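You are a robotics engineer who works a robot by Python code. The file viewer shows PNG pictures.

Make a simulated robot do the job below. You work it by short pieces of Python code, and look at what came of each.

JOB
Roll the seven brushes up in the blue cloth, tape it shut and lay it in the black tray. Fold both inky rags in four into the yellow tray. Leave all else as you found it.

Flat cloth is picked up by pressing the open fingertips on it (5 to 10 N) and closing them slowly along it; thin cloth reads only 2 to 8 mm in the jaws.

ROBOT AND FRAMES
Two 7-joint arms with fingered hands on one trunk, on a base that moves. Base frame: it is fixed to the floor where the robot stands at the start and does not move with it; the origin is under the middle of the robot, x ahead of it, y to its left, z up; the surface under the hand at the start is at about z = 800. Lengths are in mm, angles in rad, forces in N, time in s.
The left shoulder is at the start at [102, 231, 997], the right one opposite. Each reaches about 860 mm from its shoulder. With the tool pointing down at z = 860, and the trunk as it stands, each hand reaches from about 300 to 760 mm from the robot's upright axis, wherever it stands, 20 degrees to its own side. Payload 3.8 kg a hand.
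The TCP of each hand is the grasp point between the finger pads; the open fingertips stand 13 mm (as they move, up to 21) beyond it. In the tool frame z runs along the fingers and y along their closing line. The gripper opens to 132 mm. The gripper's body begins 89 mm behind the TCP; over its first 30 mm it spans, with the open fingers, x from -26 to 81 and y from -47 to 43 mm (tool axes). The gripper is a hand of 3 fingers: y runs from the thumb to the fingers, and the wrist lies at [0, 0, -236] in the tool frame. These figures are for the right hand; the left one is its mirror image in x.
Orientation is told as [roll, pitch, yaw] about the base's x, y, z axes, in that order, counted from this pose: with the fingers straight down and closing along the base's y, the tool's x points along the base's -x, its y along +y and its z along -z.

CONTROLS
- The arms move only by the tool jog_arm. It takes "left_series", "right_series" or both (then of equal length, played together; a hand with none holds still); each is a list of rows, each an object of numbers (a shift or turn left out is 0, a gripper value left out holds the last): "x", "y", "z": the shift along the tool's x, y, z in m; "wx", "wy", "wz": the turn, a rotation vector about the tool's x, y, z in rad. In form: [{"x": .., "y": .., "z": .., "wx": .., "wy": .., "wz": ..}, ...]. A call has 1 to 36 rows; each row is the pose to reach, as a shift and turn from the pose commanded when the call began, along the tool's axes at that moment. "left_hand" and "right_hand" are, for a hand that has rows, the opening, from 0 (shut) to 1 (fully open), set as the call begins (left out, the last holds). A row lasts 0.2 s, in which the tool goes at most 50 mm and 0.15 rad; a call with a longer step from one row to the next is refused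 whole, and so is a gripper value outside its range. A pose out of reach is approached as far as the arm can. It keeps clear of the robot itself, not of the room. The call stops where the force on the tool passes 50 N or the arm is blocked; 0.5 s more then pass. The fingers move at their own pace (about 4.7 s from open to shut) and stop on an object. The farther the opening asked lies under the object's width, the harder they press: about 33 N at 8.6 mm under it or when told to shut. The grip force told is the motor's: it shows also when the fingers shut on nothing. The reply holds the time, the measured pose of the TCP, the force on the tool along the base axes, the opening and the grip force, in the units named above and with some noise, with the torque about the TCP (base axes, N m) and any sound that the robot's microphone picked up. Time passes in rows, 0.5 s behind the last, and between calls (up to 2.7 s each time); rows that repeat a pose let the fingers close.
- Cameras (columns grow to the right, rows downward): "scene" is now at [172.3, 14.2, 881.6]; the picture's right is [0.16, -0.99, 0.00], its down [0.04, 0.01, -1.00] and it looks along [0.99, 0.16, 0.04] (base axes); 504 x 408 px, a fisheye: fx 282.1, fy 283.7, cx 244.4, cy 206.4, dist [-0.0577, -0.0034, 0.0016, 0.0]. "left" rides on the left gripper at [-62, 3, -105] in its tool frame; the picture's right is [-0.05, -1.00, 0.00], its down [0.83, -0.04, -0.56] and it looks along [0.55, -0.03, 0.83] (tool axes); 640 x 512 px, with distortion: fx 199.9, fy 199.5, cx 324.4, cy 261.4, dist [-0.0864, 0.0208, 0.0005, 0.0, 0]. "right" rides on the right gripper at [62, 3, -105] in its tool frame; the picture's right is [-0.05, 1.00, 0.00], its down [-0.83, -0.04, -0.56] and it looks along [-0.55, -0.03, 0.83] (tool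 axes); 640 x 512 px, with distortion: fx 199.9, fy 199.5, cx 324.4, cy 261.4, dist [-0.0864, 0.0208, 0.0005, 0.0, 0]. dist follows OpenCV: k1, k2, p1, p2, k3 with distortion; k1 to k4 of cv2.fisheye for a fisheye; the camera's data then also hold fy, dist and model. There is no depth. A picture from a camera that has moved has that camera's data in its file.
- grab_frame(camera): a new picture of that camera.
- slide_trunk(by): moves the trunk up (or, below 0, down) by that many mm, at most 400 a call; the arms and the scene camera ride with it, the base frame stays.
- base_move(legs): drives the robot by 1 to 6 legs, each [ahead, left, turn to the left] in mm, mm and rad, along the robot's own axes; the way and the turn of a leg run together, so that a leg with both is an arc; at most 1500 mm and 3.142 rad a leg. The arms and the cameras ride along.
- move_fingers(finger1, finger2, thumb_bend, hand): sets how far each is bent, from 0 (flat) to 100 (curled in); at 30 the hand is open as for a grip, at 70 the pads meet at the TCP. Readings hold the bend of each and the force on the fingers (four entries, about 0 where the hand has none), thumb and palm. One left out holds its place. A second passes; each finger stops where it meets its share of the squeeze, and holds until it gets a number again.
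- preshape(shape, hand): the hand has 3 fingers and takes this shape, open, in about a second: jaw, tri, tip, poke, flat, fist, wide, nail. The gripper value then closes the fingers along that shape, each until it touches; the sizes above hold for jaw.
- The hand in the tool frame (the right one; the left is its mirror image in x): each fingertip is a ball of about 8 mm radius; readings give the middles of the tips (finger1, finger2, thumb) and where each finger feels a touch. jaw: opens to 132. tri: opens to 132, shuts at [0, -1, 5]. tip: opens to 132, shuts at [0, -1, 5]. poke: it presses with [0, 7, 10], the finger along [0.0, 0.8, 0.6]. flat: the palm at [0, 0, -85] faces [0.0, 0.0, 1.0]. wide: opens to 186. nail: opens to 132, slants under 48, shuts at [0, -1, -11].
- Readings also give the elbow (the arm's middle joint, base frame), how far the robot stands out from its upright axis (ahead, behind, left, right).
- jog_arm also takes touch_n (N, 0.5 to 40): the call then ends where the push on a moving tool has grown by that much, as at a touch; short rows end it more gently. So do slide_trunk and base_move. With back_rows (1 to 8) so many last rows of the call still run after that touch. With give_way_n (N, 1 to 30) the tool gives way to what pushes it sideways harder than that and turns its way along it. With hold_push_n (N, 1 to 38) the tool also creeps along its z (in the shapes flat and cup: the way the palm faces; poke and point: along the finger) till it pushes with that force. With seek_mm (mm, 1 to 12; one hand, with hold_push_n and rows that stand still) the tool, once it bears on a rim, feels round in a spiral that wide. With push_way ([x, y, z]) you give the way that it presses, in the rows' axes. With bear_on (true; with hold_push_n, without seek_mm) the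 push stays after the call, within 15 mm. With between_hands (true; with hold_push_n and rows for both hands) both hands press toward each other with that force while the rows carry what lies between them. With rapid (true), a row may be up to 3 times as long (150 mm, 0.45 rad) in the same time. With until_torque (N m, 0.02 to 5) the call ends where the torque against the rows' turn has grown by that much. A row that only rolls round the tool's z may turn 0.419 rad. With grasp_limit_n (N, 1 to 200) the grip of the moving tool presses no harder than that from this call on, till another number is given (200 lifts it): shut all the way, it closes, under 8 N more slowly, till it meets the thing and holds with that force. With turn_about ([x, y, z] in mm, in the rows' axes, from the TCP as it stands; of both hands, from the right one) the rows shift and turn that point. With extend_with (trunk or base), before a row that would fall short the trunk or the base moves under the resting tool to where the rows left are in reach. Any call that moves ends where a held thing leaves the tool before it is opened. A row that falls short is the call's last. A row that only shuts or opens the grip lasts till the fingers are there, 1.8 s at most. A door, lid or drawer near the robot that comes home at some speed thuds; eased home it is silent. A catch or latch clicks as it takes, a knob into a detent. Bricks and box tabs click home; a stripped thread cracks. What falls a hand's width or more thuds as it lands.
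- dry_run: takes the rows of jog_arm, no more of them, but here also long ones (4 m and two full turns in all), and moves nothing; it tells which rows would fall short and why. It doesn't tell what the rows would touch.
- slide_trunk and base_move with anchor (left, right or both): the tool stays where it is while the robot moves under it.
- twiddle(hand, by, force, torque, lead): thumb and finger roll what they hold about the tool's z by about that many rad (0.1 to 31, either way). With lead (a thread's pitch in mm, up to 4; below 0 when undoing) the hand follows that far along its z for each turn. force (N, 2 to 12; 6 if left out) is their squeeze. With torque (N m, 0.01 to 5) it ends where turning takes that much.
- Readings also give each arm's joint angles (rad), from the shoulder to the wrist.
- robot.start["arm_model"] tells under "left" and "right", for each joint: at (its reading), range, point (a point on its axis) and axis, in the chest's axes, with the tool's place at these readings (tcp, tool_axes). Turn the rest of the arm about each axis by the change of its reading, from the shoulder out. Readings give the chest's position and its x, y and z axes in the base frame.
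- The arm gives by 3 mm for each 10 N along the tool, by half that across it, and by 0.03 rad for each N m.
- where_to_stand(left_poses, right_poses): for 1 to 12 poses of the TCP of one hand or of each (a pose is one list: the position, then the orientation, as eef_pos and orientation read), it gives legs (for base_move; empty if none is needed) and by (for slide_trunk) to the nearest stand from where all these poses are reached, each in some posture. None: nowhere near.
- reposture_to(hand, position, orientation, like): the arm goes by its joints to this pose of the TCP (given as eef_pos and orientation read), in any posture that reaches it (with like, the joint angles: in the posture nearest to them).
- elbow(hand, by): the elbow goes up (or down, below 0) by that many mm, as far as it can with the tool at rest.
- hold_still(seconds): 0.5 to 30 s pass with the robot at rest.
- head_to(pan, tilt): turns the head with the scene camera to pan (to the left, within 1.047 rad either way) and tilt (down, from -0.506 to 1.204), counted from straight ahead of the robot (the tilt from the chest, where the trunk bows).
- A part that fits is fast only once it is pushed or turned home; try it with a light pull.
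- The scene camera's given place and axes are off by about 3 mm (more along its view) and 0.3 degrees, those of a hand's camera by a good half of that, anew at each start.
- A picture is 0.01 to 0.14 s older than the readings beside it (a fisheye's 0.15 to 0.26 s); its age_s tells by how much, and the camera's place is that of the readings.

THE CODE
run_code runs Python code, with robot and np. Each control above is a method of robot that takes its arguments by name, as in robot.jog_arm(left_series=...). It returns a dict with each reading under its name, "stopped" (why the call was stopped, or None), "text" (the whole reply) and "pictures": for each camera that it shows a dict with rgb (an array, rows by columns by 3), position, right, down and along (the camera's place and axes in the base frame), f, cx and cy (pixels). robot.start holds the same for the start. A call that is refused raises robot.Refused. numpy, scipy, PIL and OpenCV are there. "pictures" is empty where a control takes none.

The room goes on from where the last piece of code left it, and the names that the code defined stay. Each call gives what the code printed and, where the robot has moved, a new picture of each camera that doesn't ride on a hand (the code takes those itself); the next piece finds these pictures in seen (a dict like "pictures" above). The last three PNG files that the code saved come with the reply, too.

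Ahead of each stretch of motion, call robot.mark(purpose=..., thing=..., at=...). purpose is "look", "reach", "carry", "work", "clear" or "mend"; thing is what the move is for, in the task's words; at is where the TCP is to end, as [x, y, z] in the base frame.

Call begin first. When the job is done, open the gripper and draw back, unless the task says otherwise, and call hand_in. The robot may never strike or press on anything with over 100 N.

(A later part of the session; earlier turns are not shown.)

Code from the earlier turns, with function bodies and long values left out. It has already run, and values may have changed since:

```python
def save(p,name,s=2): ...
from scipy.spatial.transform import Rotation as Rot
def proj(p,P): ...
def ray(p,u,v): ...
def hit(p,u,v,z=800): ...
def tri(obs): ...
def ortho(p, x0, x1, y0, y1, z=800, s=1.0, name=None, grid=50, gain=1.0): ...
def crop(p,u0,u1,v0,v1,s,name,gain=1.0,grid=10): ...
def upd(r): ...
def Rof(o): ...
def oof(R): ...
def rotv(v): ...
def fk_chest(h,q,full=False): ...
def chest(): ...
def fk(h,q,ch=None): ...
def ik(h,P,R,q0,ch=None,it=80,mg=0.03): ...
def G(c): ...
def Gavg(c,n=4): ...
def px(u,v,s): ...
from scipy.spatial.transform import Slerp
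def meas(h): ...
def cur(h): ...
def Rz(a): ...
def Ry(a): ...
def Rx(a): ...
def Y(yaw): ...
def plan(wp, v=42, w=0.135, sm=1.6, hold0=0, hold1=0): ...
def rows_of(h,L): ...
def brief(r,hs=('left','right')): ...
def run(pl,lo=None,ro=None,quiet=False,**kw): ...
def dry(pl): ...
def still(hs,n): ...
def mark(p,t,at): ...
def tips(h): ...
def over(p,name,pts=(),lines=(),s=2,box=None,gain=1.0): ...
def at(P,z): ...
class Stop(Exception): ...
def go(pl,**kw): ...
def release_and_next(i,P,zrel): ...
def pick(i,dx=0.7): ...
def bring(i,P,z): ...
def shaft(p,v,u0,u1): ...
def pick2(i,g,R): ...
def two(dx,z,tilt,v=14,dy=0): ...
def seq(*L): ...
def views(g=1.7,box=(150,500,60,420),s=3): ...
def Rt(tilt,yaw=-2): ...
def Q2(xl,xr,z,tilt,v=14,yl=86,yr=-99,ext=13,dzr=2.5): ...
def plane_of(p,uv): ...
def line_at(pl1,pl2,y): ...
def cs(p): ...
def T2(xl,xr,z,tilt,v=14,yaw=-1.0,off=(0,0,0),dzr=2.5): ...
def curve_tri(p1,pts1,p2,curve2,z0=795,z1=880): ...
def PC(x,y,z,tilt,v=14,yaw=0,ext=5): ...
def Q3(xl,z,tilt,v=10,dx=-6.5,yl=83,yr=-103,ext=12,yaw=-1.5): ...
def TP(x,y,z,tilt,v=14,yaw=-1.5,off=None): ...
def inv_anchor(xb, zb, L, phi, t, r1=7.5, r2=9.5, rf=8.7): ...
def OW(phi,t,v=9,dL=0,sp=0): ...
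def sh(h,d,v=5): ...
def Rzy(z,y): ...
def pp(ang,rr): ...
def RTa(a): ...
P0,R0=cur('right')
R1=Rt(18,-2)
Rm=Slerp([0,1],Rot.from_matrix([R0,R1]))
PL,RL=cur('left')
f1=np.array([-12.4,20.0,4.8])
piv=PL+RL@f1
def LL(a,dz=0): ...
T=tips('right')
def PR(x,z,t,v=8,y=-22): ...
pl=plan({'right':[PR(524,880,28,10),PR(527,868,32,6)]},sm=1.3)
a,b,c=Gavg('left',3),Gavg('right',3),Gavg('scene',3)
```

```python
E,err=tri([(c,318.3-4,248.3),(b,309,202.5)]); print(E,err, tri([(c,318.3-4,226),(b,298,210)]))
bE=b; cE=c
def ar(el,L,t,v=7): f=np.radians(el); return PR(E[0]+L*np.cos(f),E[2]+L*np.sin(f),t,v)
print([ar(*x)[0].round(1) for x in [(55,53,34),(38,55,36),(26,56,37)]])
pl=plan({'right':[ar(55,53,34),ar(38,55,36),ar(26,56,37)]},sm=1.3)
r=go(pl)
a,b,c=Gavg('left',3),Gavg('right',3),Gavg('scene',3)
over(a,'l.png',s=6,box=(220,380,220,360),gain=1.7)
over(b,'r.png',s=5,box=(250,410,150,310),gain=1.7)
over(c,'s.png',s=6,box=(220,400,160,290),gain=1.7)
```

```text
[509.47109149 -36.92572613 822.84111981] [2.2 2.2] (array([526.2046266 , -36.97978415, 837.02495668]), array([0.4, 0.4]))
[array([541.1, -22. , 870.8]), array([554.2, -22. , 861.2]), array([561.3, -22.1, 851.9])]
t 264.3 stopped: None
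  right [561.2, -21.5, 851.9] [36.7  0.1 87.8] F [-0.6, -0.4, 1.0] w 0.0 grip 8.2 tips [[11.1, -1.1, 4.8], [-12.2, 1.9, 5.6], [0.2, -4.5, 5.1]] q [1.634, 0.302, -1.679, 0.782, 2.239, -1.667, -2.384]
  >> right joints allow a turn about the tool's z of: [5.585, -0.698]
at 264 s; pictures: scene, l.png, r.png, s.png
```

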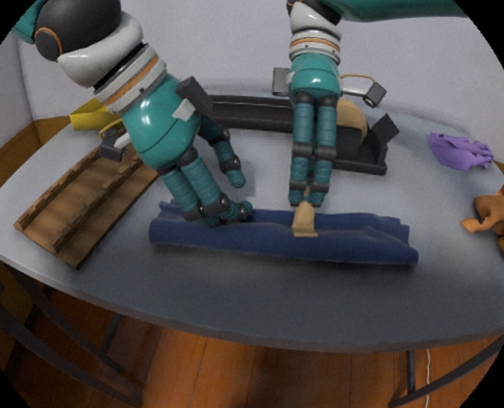

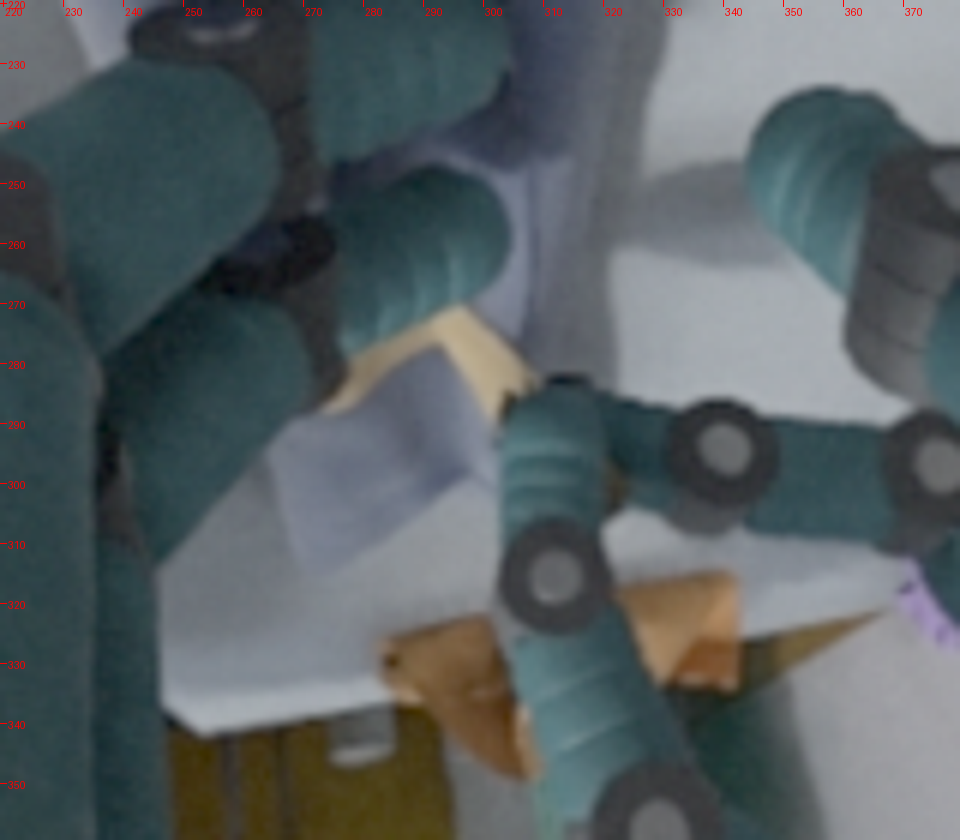

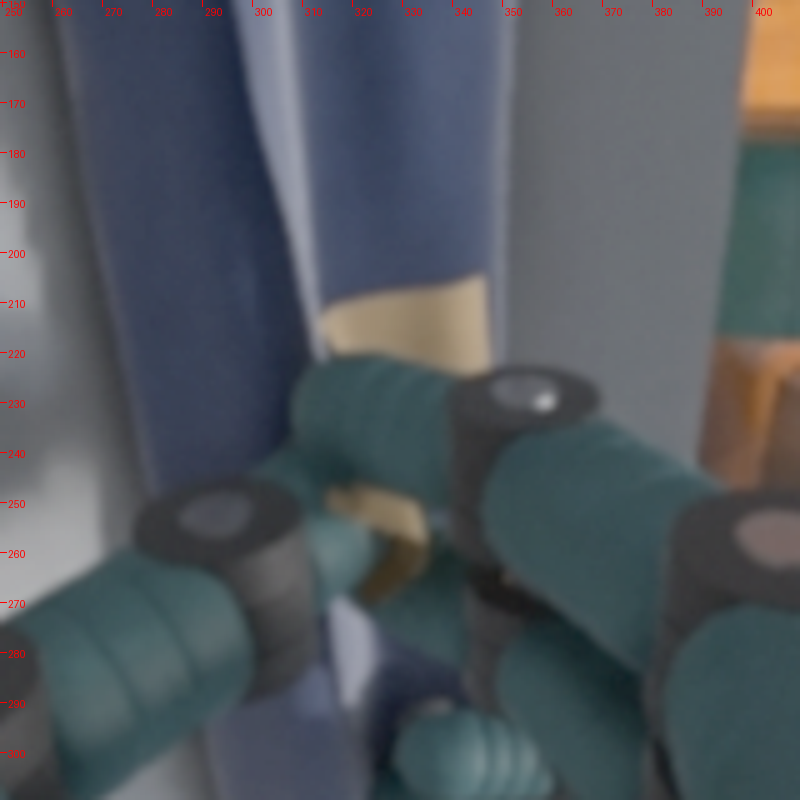

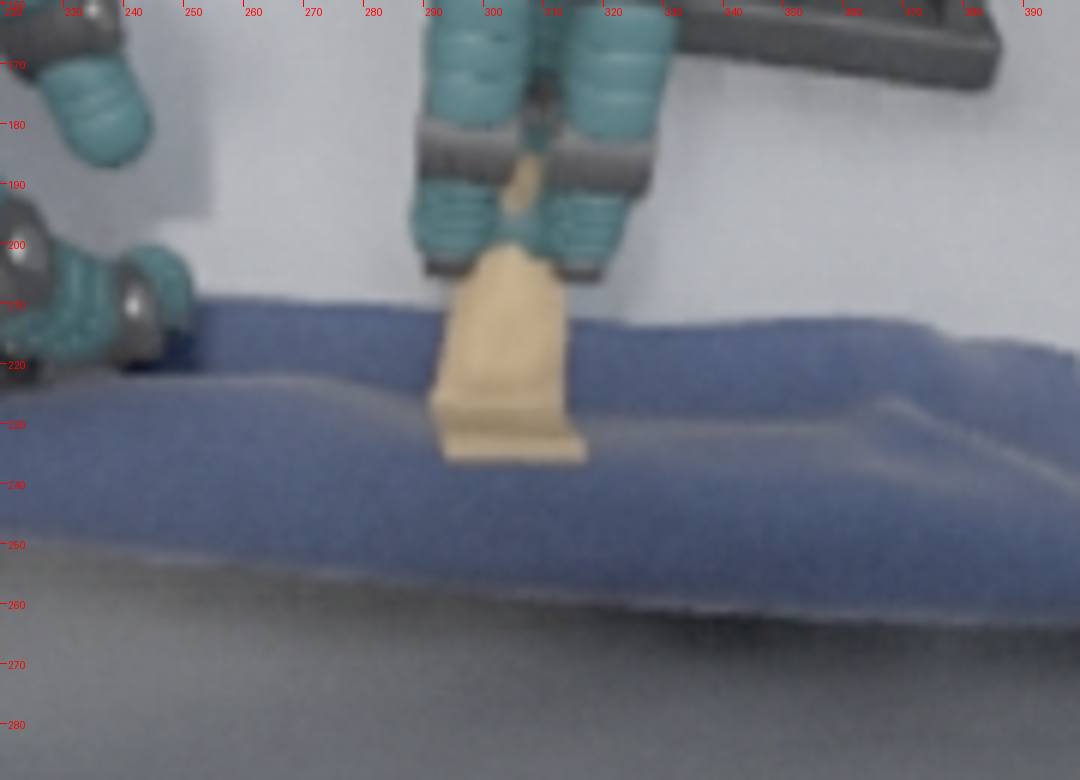

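```python
print('end',tri([(c,317-4,236),(b,347,204.5)]))
print('valley',tri([(c,313.5-4,228),(b,313.5,212)]), tri([(cs(c),291.5,228),(a,296,271)]))
print('rear',[hit(b,u,v,813).round(1) for u,v in [(353,160),(351,190),(350,210)]])
print('front',[hit(b,u,v,809).round(1) for u,v in [(263,160),(270,200),(279,245)]])
print('seam',curve_tri(b,[(297,160),(304,185),(310,205)],c,[(314-4,212.5),(330-4,213.5),(345-4,213),(362-4,212),(375-4,214)]))
print('scene rear',[hit(cs(c),u,v,808).round(1) for u,v in [(240,251.5),(290,256),(330,260),(380,262)]])
over(a,'l.png',s=3,box=(170,450,60,400),gain=1.7)
over(b,'r.png',s=3,box=(200,450,20,400),gain=1.7)
over(c,'s.png',s=4,box=(120,470,140,300),gain=1.7)
```

```text
end (array([520.48974329, -35.57339562, 828.69814979]), array([1.7, 1.7]))
valley (array([543.46750626, -34.20752798, 817.49003132]), array([2.3, 2.3])) (array([537.86096284, -16.2112903 , 817.07219669]), array([2.5, 2.5]))
rear [array([499.4, -61.1, 813. ]), array([502.1, -37.9, 813. ]), array([503.6, -20.6, 813. ])]
front [array([570.5, -71.5, 809. ]), array([571.8, -46.6, 809. ]), array([572.9, -12. , 809. ])]
seam [[558.  -70.4 829.    0.1]
 [555.7 -55.8 829.    0. ]
 [553.8 -42.8 830.    0.1]]
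scene rear [array([503.8,  36.4, 808. ]), array([503.3, -14.9, 808. ]), array([501.3, -57.2, 808. ]), array([ 501.2, -115.4,  808. ])]
at 264 s; pictures: l.png, r.png, s.png
```

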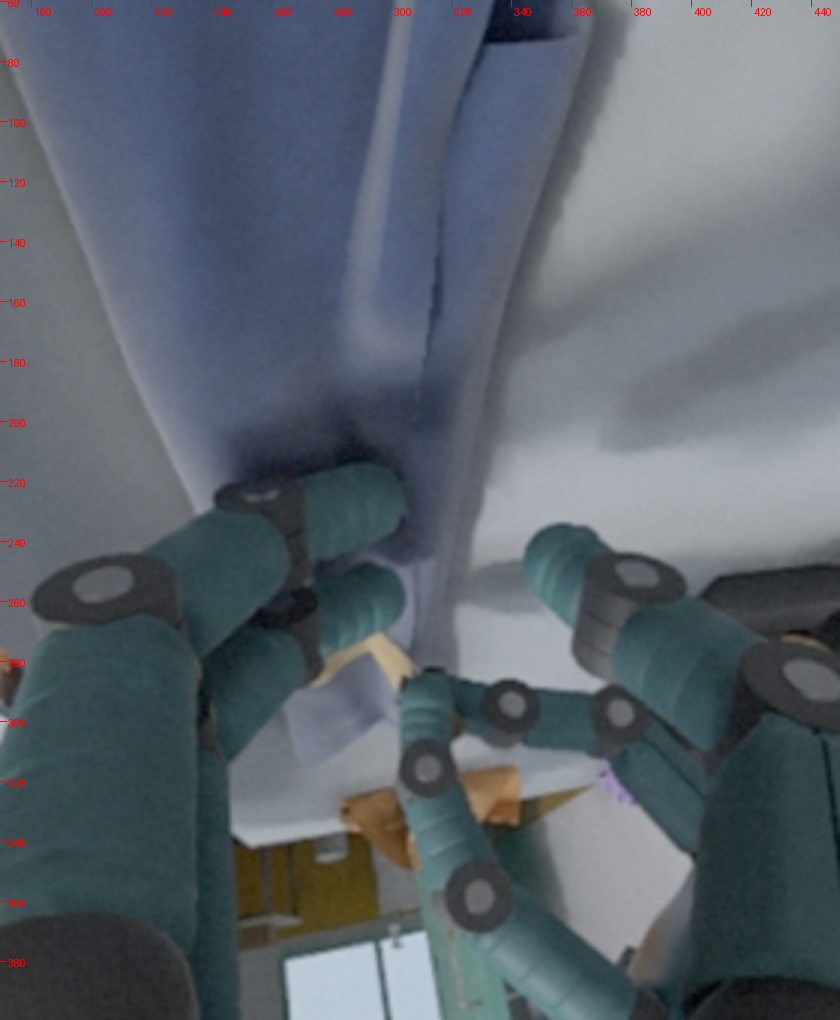

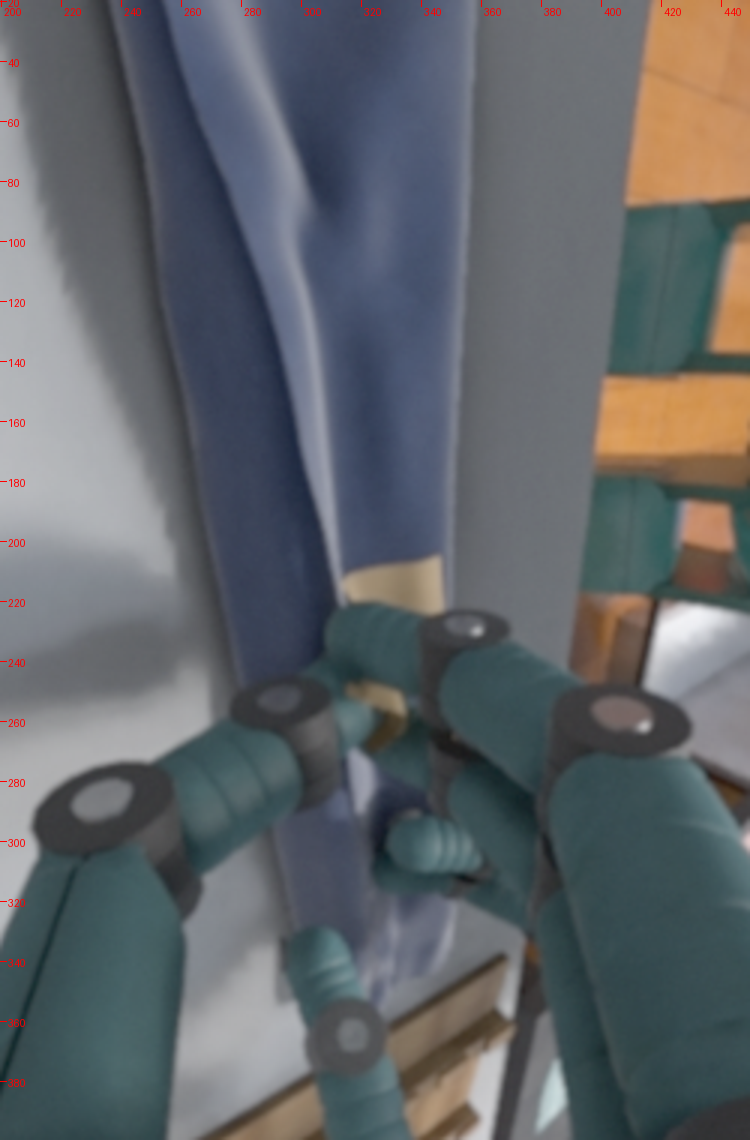

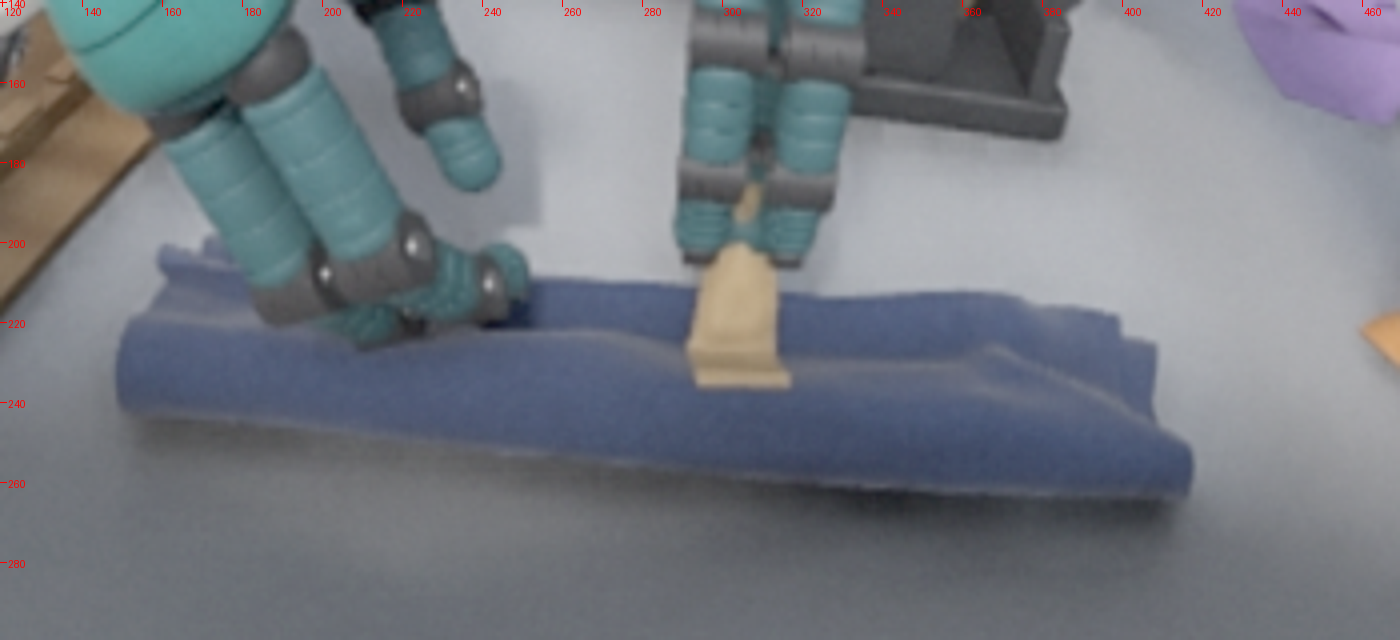

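```python
pl=plan({'right':[PR(567,844,37,5)]},sm=1.2)
mark('work','tape',pl['right'][-1][0])
r=go(pl,quiet=True)
P,R=cur('right')
pl=plan({'right':[(P+np.array([4,0,3.]),R,1.2)]},sm=1.0)
mark('clear','tape',pl['right'][-1][0])
r=go(pl,ro=22)
a,b,c=Gavg('left',3),Gavg('right',3),Gavg('scene',3)
over(a,'l.png',s=6,box=(230,390,220,360),gain=1.7)
over(b,'r.png',s=5,box=(250,410,150,310),gain=1.7)
over(c,'s.png',s=6,box=(220,400,160,290),gain=1.7)
```

```text
t 267.3 stopped: None
  right [572.4, -21.6, 851.3] [37.1  0.2 87.8] F [-0.8, -0.1, 0.2] w 23.4 grip 0.0 tips [[12.4, 18.6, 5.0], [-12.2, 18.2, 4.9], [-0.2, -19.9, 4.0]] q [1.625, 0.239, -1.676, 0.635, 2.231, -1.726, -2.449]
  >> right joints allow a turn about the tool's z of: [5.585, -0.524]
at 269 s; pictures: scene, l.png, r.png, s.png
```

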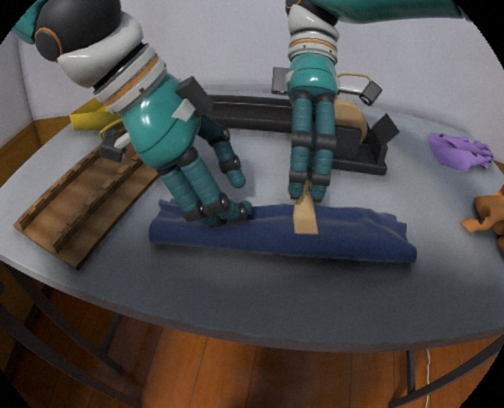

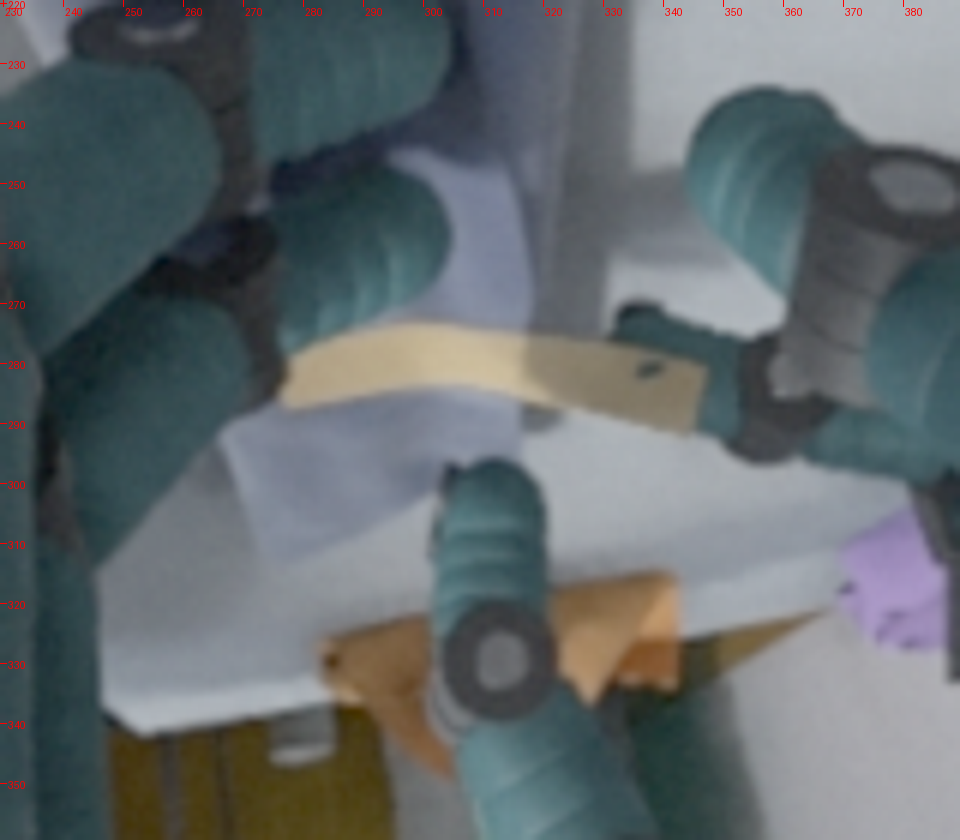

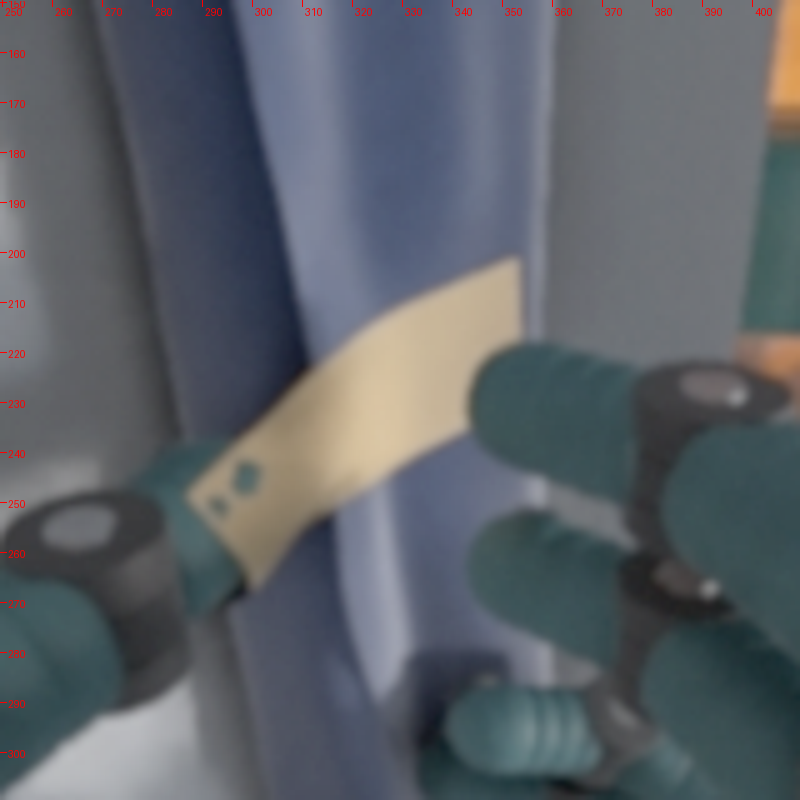

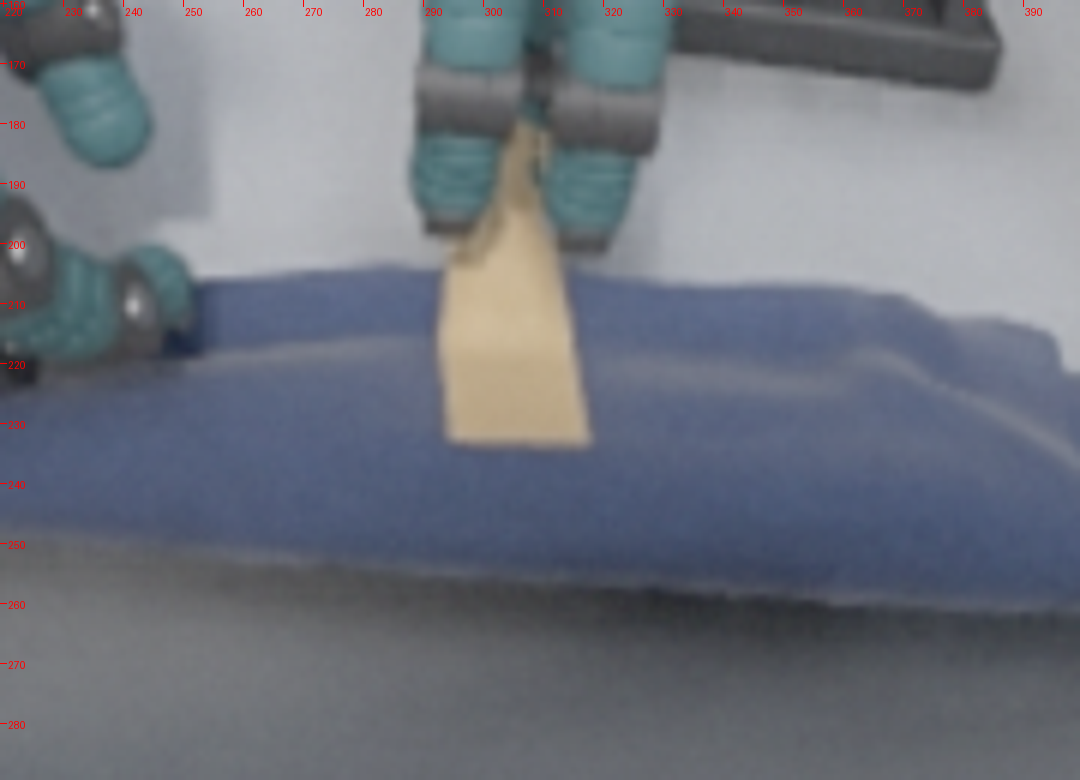

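```python
print(tips('right').round(1))
def FT(x,z,t,op,v=7,y=-22): return TP(x,y,z,t,v,yaw=-2,off=(0,op/2+8,5))
pl=plan({'right':[FT(557,840,14,32,7)]},sm=1.4)
mark('work','tape',pl['right'][-1][0])
r=go(pl,ro=32)
print(tips('right').round(1))
a,b,c=Gavg('left',3),Gavg('right',3),Gavg('scene',3)
over(a,'l.png',s=6,box=(230,390,220,360),gain=1.7)
over(b,'r.png',s=5,box=(250,410,150,310),gain=1.7)
over(c,'s.png',s=6,box=(220,400,160,290),gain=1.7)
```

```text
[[554.1 -33.3 858.6]
 [555.4  -8.7 858.3]
 [585.9 -22.  836.1]]
t 270.3 stopped: None
  right [581.5, -22.5, 839.1] [13.9 -0.3 88. ] F [-0.9, 0.1, 0.1] w 32.5 grip 0.0 tips [[11.9, 23.8, 4.8], [-11.4, 23.7, 5.1], [0.2, -25.9, 4.0]] q [1.756, 0.49, -1.784, 1.283, 2.023, -1.22, -2.112]
  >> right joints allow a turn about the tool's z of: [5.411, -0.873]
[[556.8 -33.6 840.1]
 [557.7 -10.3 839.9]
 [605.7 -23.5 829. ]]
at 271 s; pictures: scene, l.png, r.png, s.png
```

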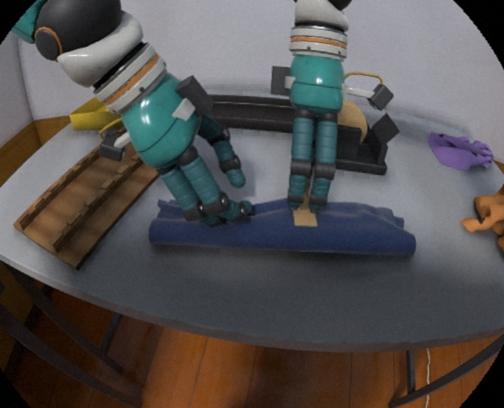

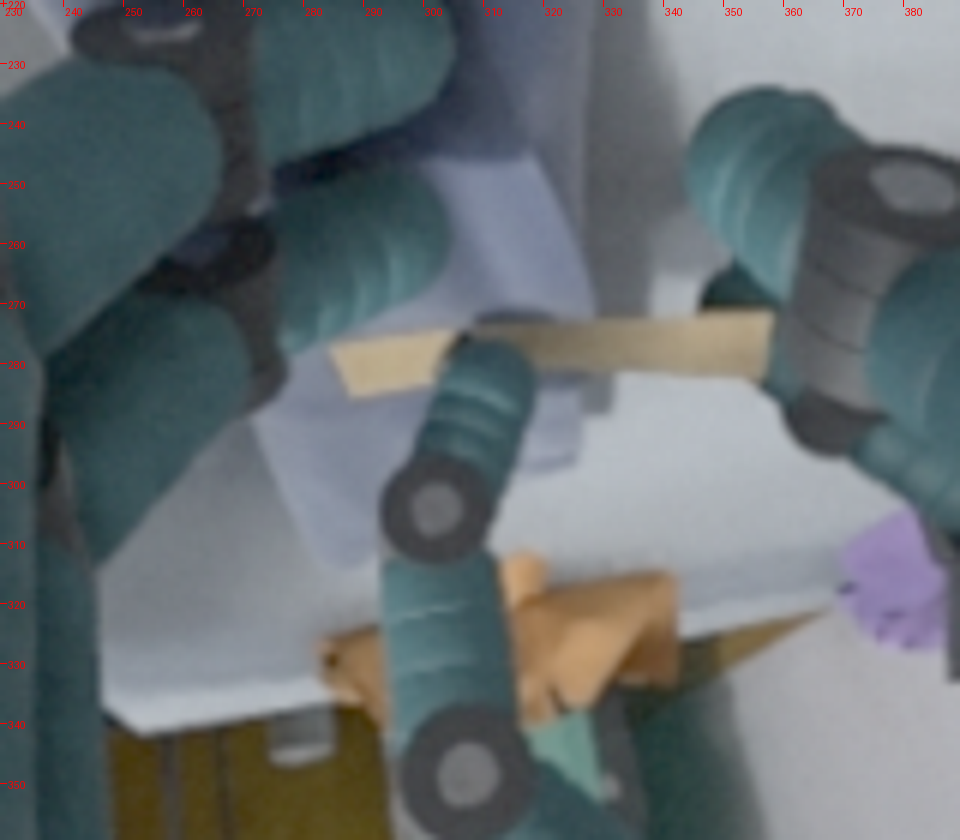

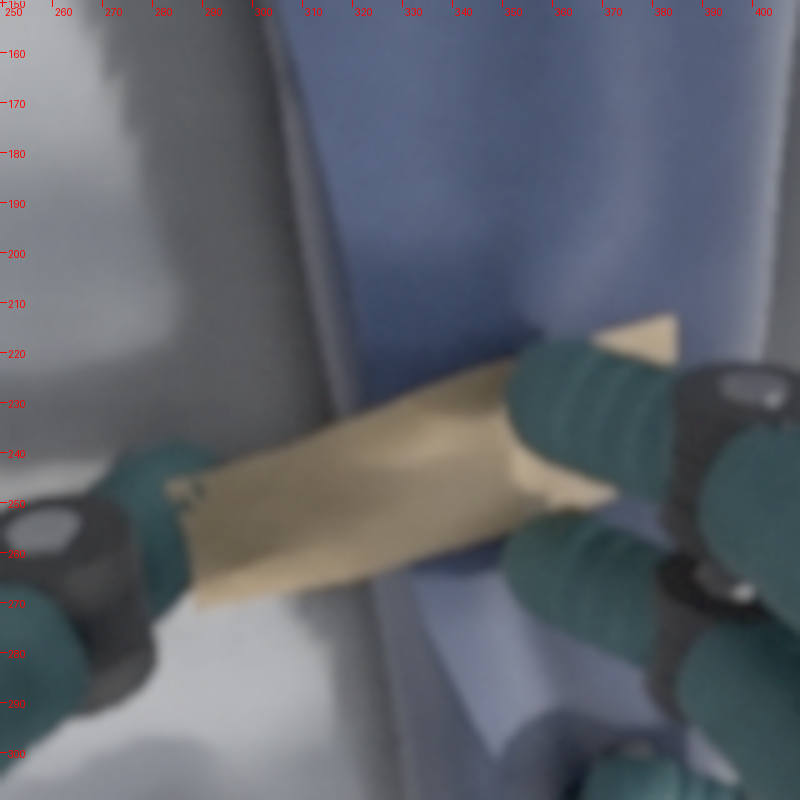

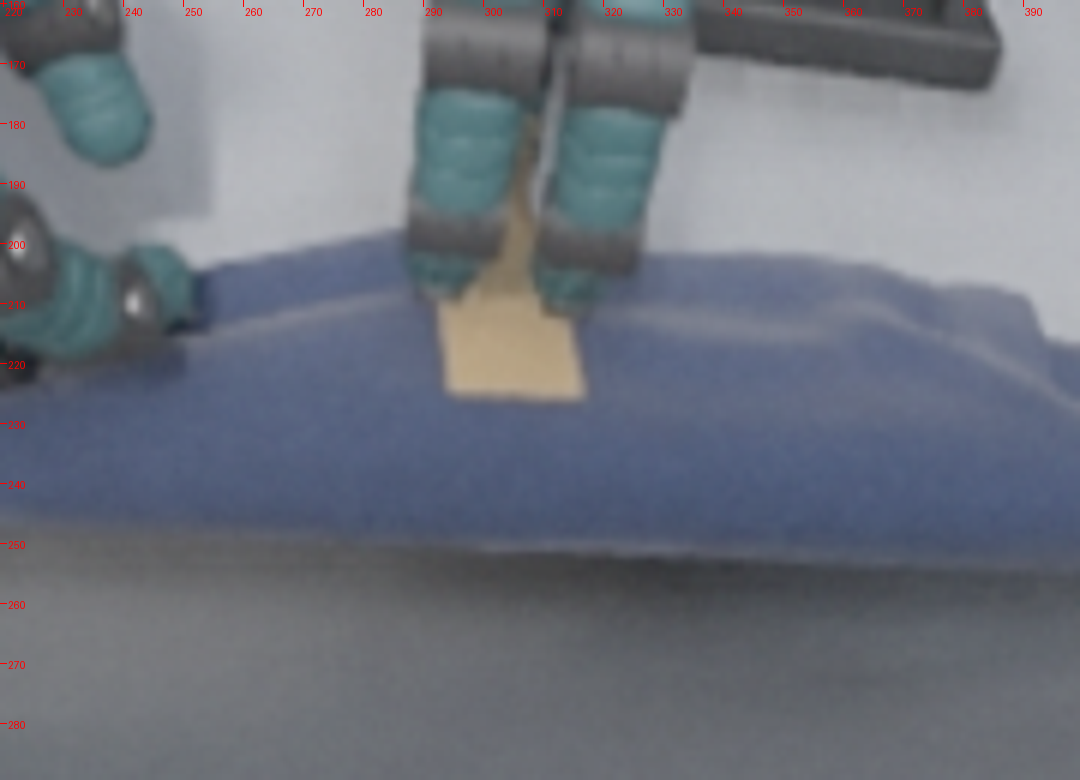

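```python
print('end',tri([(c,317-4,226),(b,385,212.5)]))
print('rear',[hit(b,u,v,814).round(1) for u,v in [(408,155),(405,185),(402,215)]])
print('front',[hit(b,u,v,810).round(1) for u,v in [(303,155),(310,195),(317,228),(325,270),(331,305)]])
print('seam',curve_tri(b,[(306,155),(313,180),(319,205),(322,228)],c,[(324-4,201.5),(345-4,201.5),(362-4,203),(375-4,206.5),(390-4,209)]))
print('scene rear',[hit(cs(c),u,v,808).round(1) for u,v in [(240,247),(290,250.5),(330,252),(380,254)]])
ortho(b,480,640,-170,70,z=820,s=4.5,name='r.png',grid=20,gain=1.9)
ortho(a,480,640,-120,150,z=816,s=4.5,name='l.png',grid=20,gain=1.9)
over(c,'s.png',s=4,box=(120,470,140,300),gain=1.7)
```

```text
end (array([535.32491009, -36.38359307, 828.15672646]), array([1.8, 1.8]))
rear [array([513.6, -66.7, 814. ]), array([513.3, -46.8, 814. ]), array([512.7, -23.9, 814. ])]
front [array([582.9, -72.9, 810. ]), array([581.6, -48.3, 810. ]), array([579.4, -23.7, 810. ]), array([576.7,  15.4, 810. ]), array([574.4,  58.7, 810. ])]
seam [[583.3 -74.1 824.8   0.1]
 [581.1 -60.7 825.    0.1]
 [579.5 -46.4 827.2   3. ]
 [580.5 -34.6 834.5  13.7]]
scene rear [array([509.4,  37.2, 808. ]), array([510.2, -14.8, 808. ]), array([511.7, -57.9, 808. ]), array([ 512.1, -117.5,  808. ])]
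at 271 s; pictures: r.png, l.png, s.png
```

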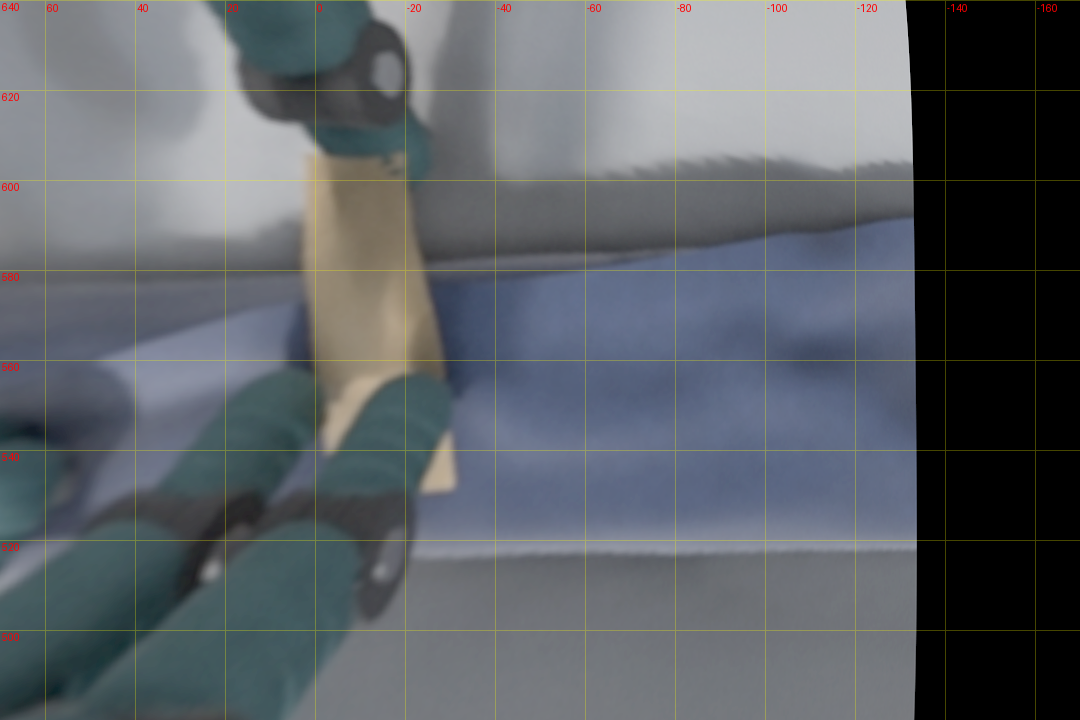

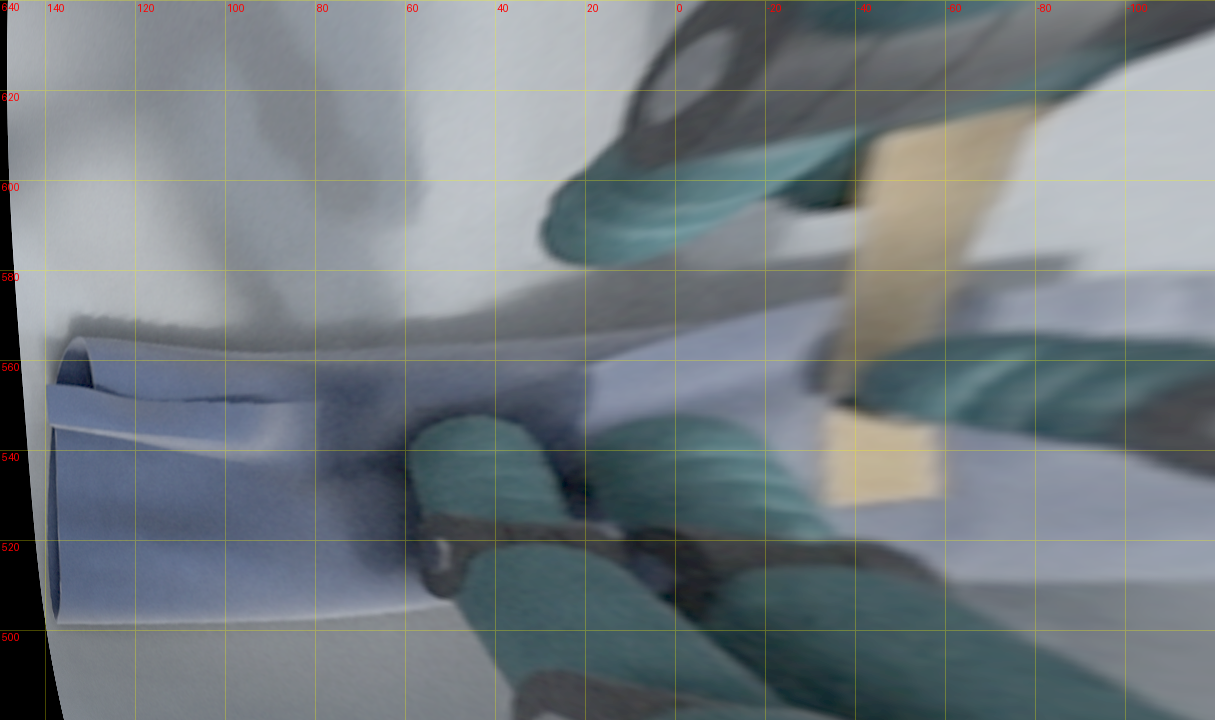

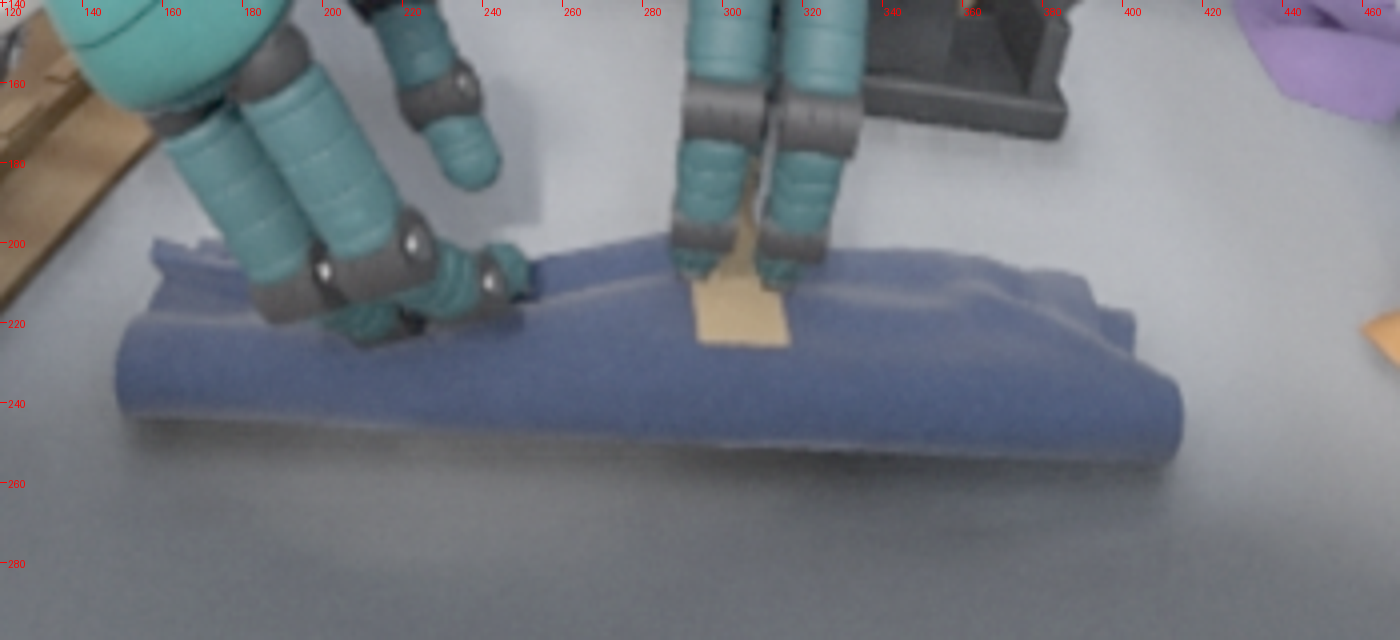

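```python
mark('work','tape',FT(558,835,14,32)[0])
r=go(plan({'right':[FT(558,835.5,14,32,3)]},sm=1.0))
r=go(plan({'right':[FT(557,835.5,14,52,3.5)]},sm=1.0),ro=52)
print(tips('right').round(1))
a,b,c=Gavg('left',3),Gavg('right',3),Gavg('scene',3)
over(a,'l.png',s=6,box=(230,390,220,360),gain=1.7)
over(b,'r.png',s=5,box=(250,430,150,310),gain=1.7)
over(c,'s.png',s=6,box=(220,400,160,290),gain=1.7)
```

```text
t 271.7 stopped: None
  right [582.7, -22.4, 834.0] [14.   0.2 88. ] F [-0.6, 0.1, 0.1] w 32.7 grip 0.1 tips [[11.9, 23.8, 4.8], [-11.4, 23.7, 5.1], [0.2, -25.9, 4.0]] q [1.747, 0.476, -1.787, 1.264, 2.018, -1.225, -2.114]
  >> right joints allow a turn about the tool's z of: [5.411, -0.873]
t 272.8 stopped: None
  right [591.6, -22.4, 831.2] [14.   0.1 88. ] F [-0.5, -0.1, 0.1] w 52.2 grip 0.0 tips [[12.1, 33.6, 5.3], [-12.5, 34.4, 5.7], [-0.3, -35.9, 4.1]] q [1.735, 0.457, -1.778, 1.21, 2.019, -1.243, -2.147]
  >> right joints allow a turn about the tool's z of: [5.411, -0.873]
[[557.3 -33.3 834.2]
 [557.3  -8.7 834. ]
 [625.4 -23.3 818.5]]
at 273 s; pictures: scene, l.png, r.png, s.png
```

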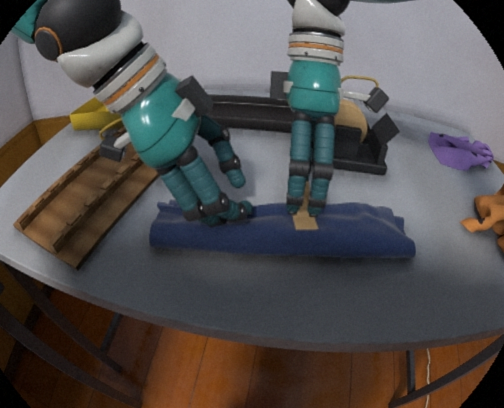

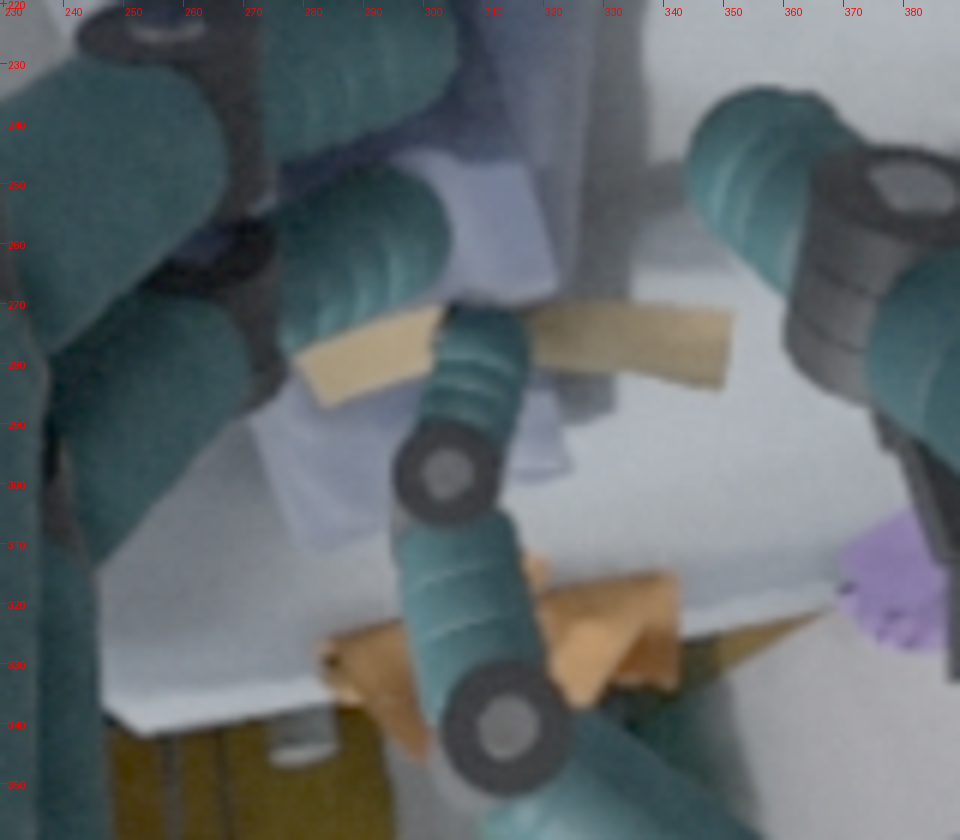

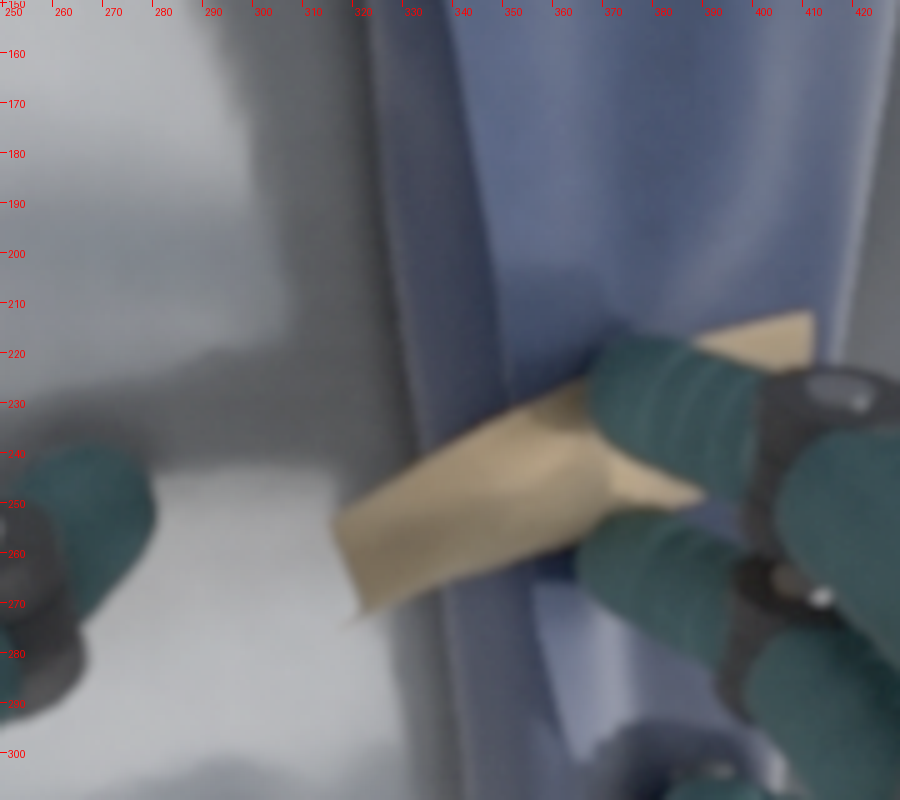

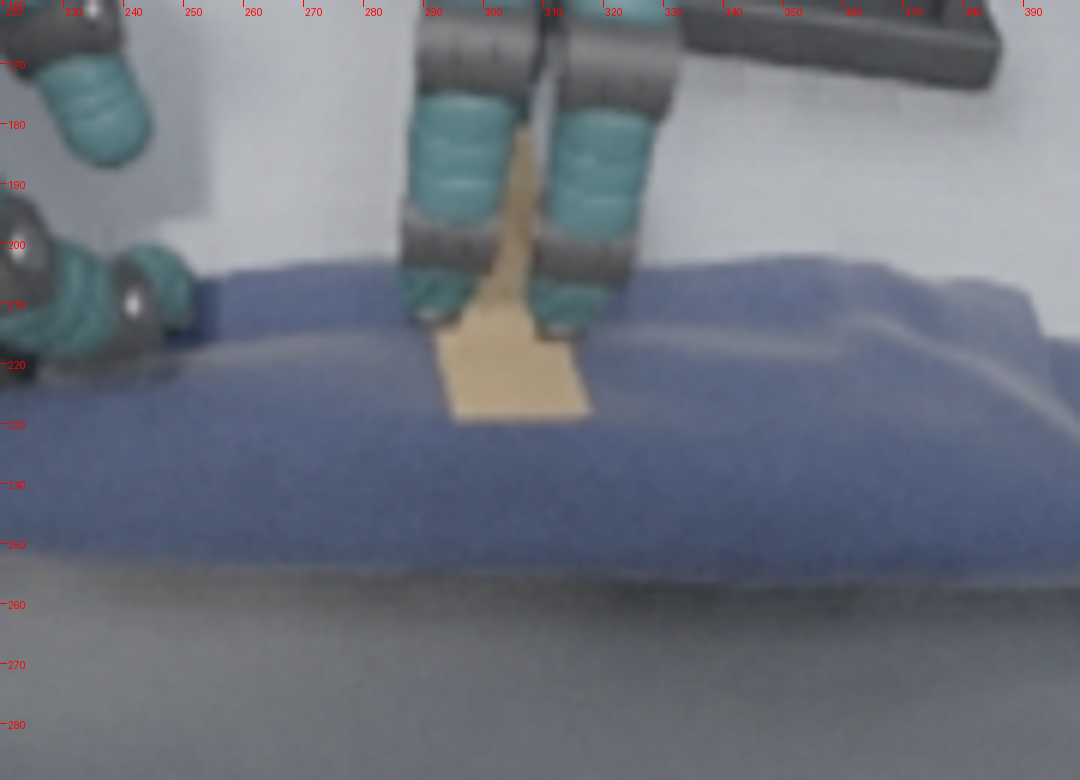

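```python
print('end',tri([(c,318-4,228.7),(b,412,211.5)]))
print('rear',[hit(b,u,v,812).round(1) for u,v in [(428,155),(423,185),(419,215)]])
print('front',[hit(b,u,v,810).round(1) for u,v in [(324,155),(327,195),(332,232),(338,275),(341,305)]])
print('seam',curve_tri(b,[(340,155),(345,180),(349,205),(351,228)],c,[(315-4,205),(324-4,204.3),(338-4,203.5),(352-4,202),(366-4,203),(375-4,206.5),(390-4,209)]))
print('tip',hit(b,316.5,254,835),hit(a,351,271.5,830))
ortho(b,480,640,-150,90,z=818,s=4.5,name='r.png',grid=20,gain=1.9)
ortho(a,480,640,-120,150,z=812,s=4.5,name='l.png',grid=20,gain=1.9)
over(c,'s.png',s=4,box=(120,470,140,300),gain=1.7)
```

```text
end (array([530.72690524, -37.41788485, 828.59638456]), array([1.3, 1.3]))
rear [array([512.2, -66.6, 812. ]), array([512.5, -47.2, 812. ]), array([511.7, -24.7, 812. ])]
front [array([581.7, -72.5, 810. ]), array([581.8, -49.1, 810. ]), array([580.3, -22.6, 810. ]), array([577.8,  16.7, 810. ]), array([576.7,  52.2, 810. ])]
seam [[577.5 -73.3 827.2   0.1]
 [575.1 -60.5 826.8   0.1]
 [572.9 -45.9 826.    0.1]
 [572.8 -32.1 828.5   5.6]]
tip [596.89283402 -22.75267428 835.        ] [589.04044779  -9.33825737 830.        ]
at 273 s; pictures: r.png, l.png, s.png
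```

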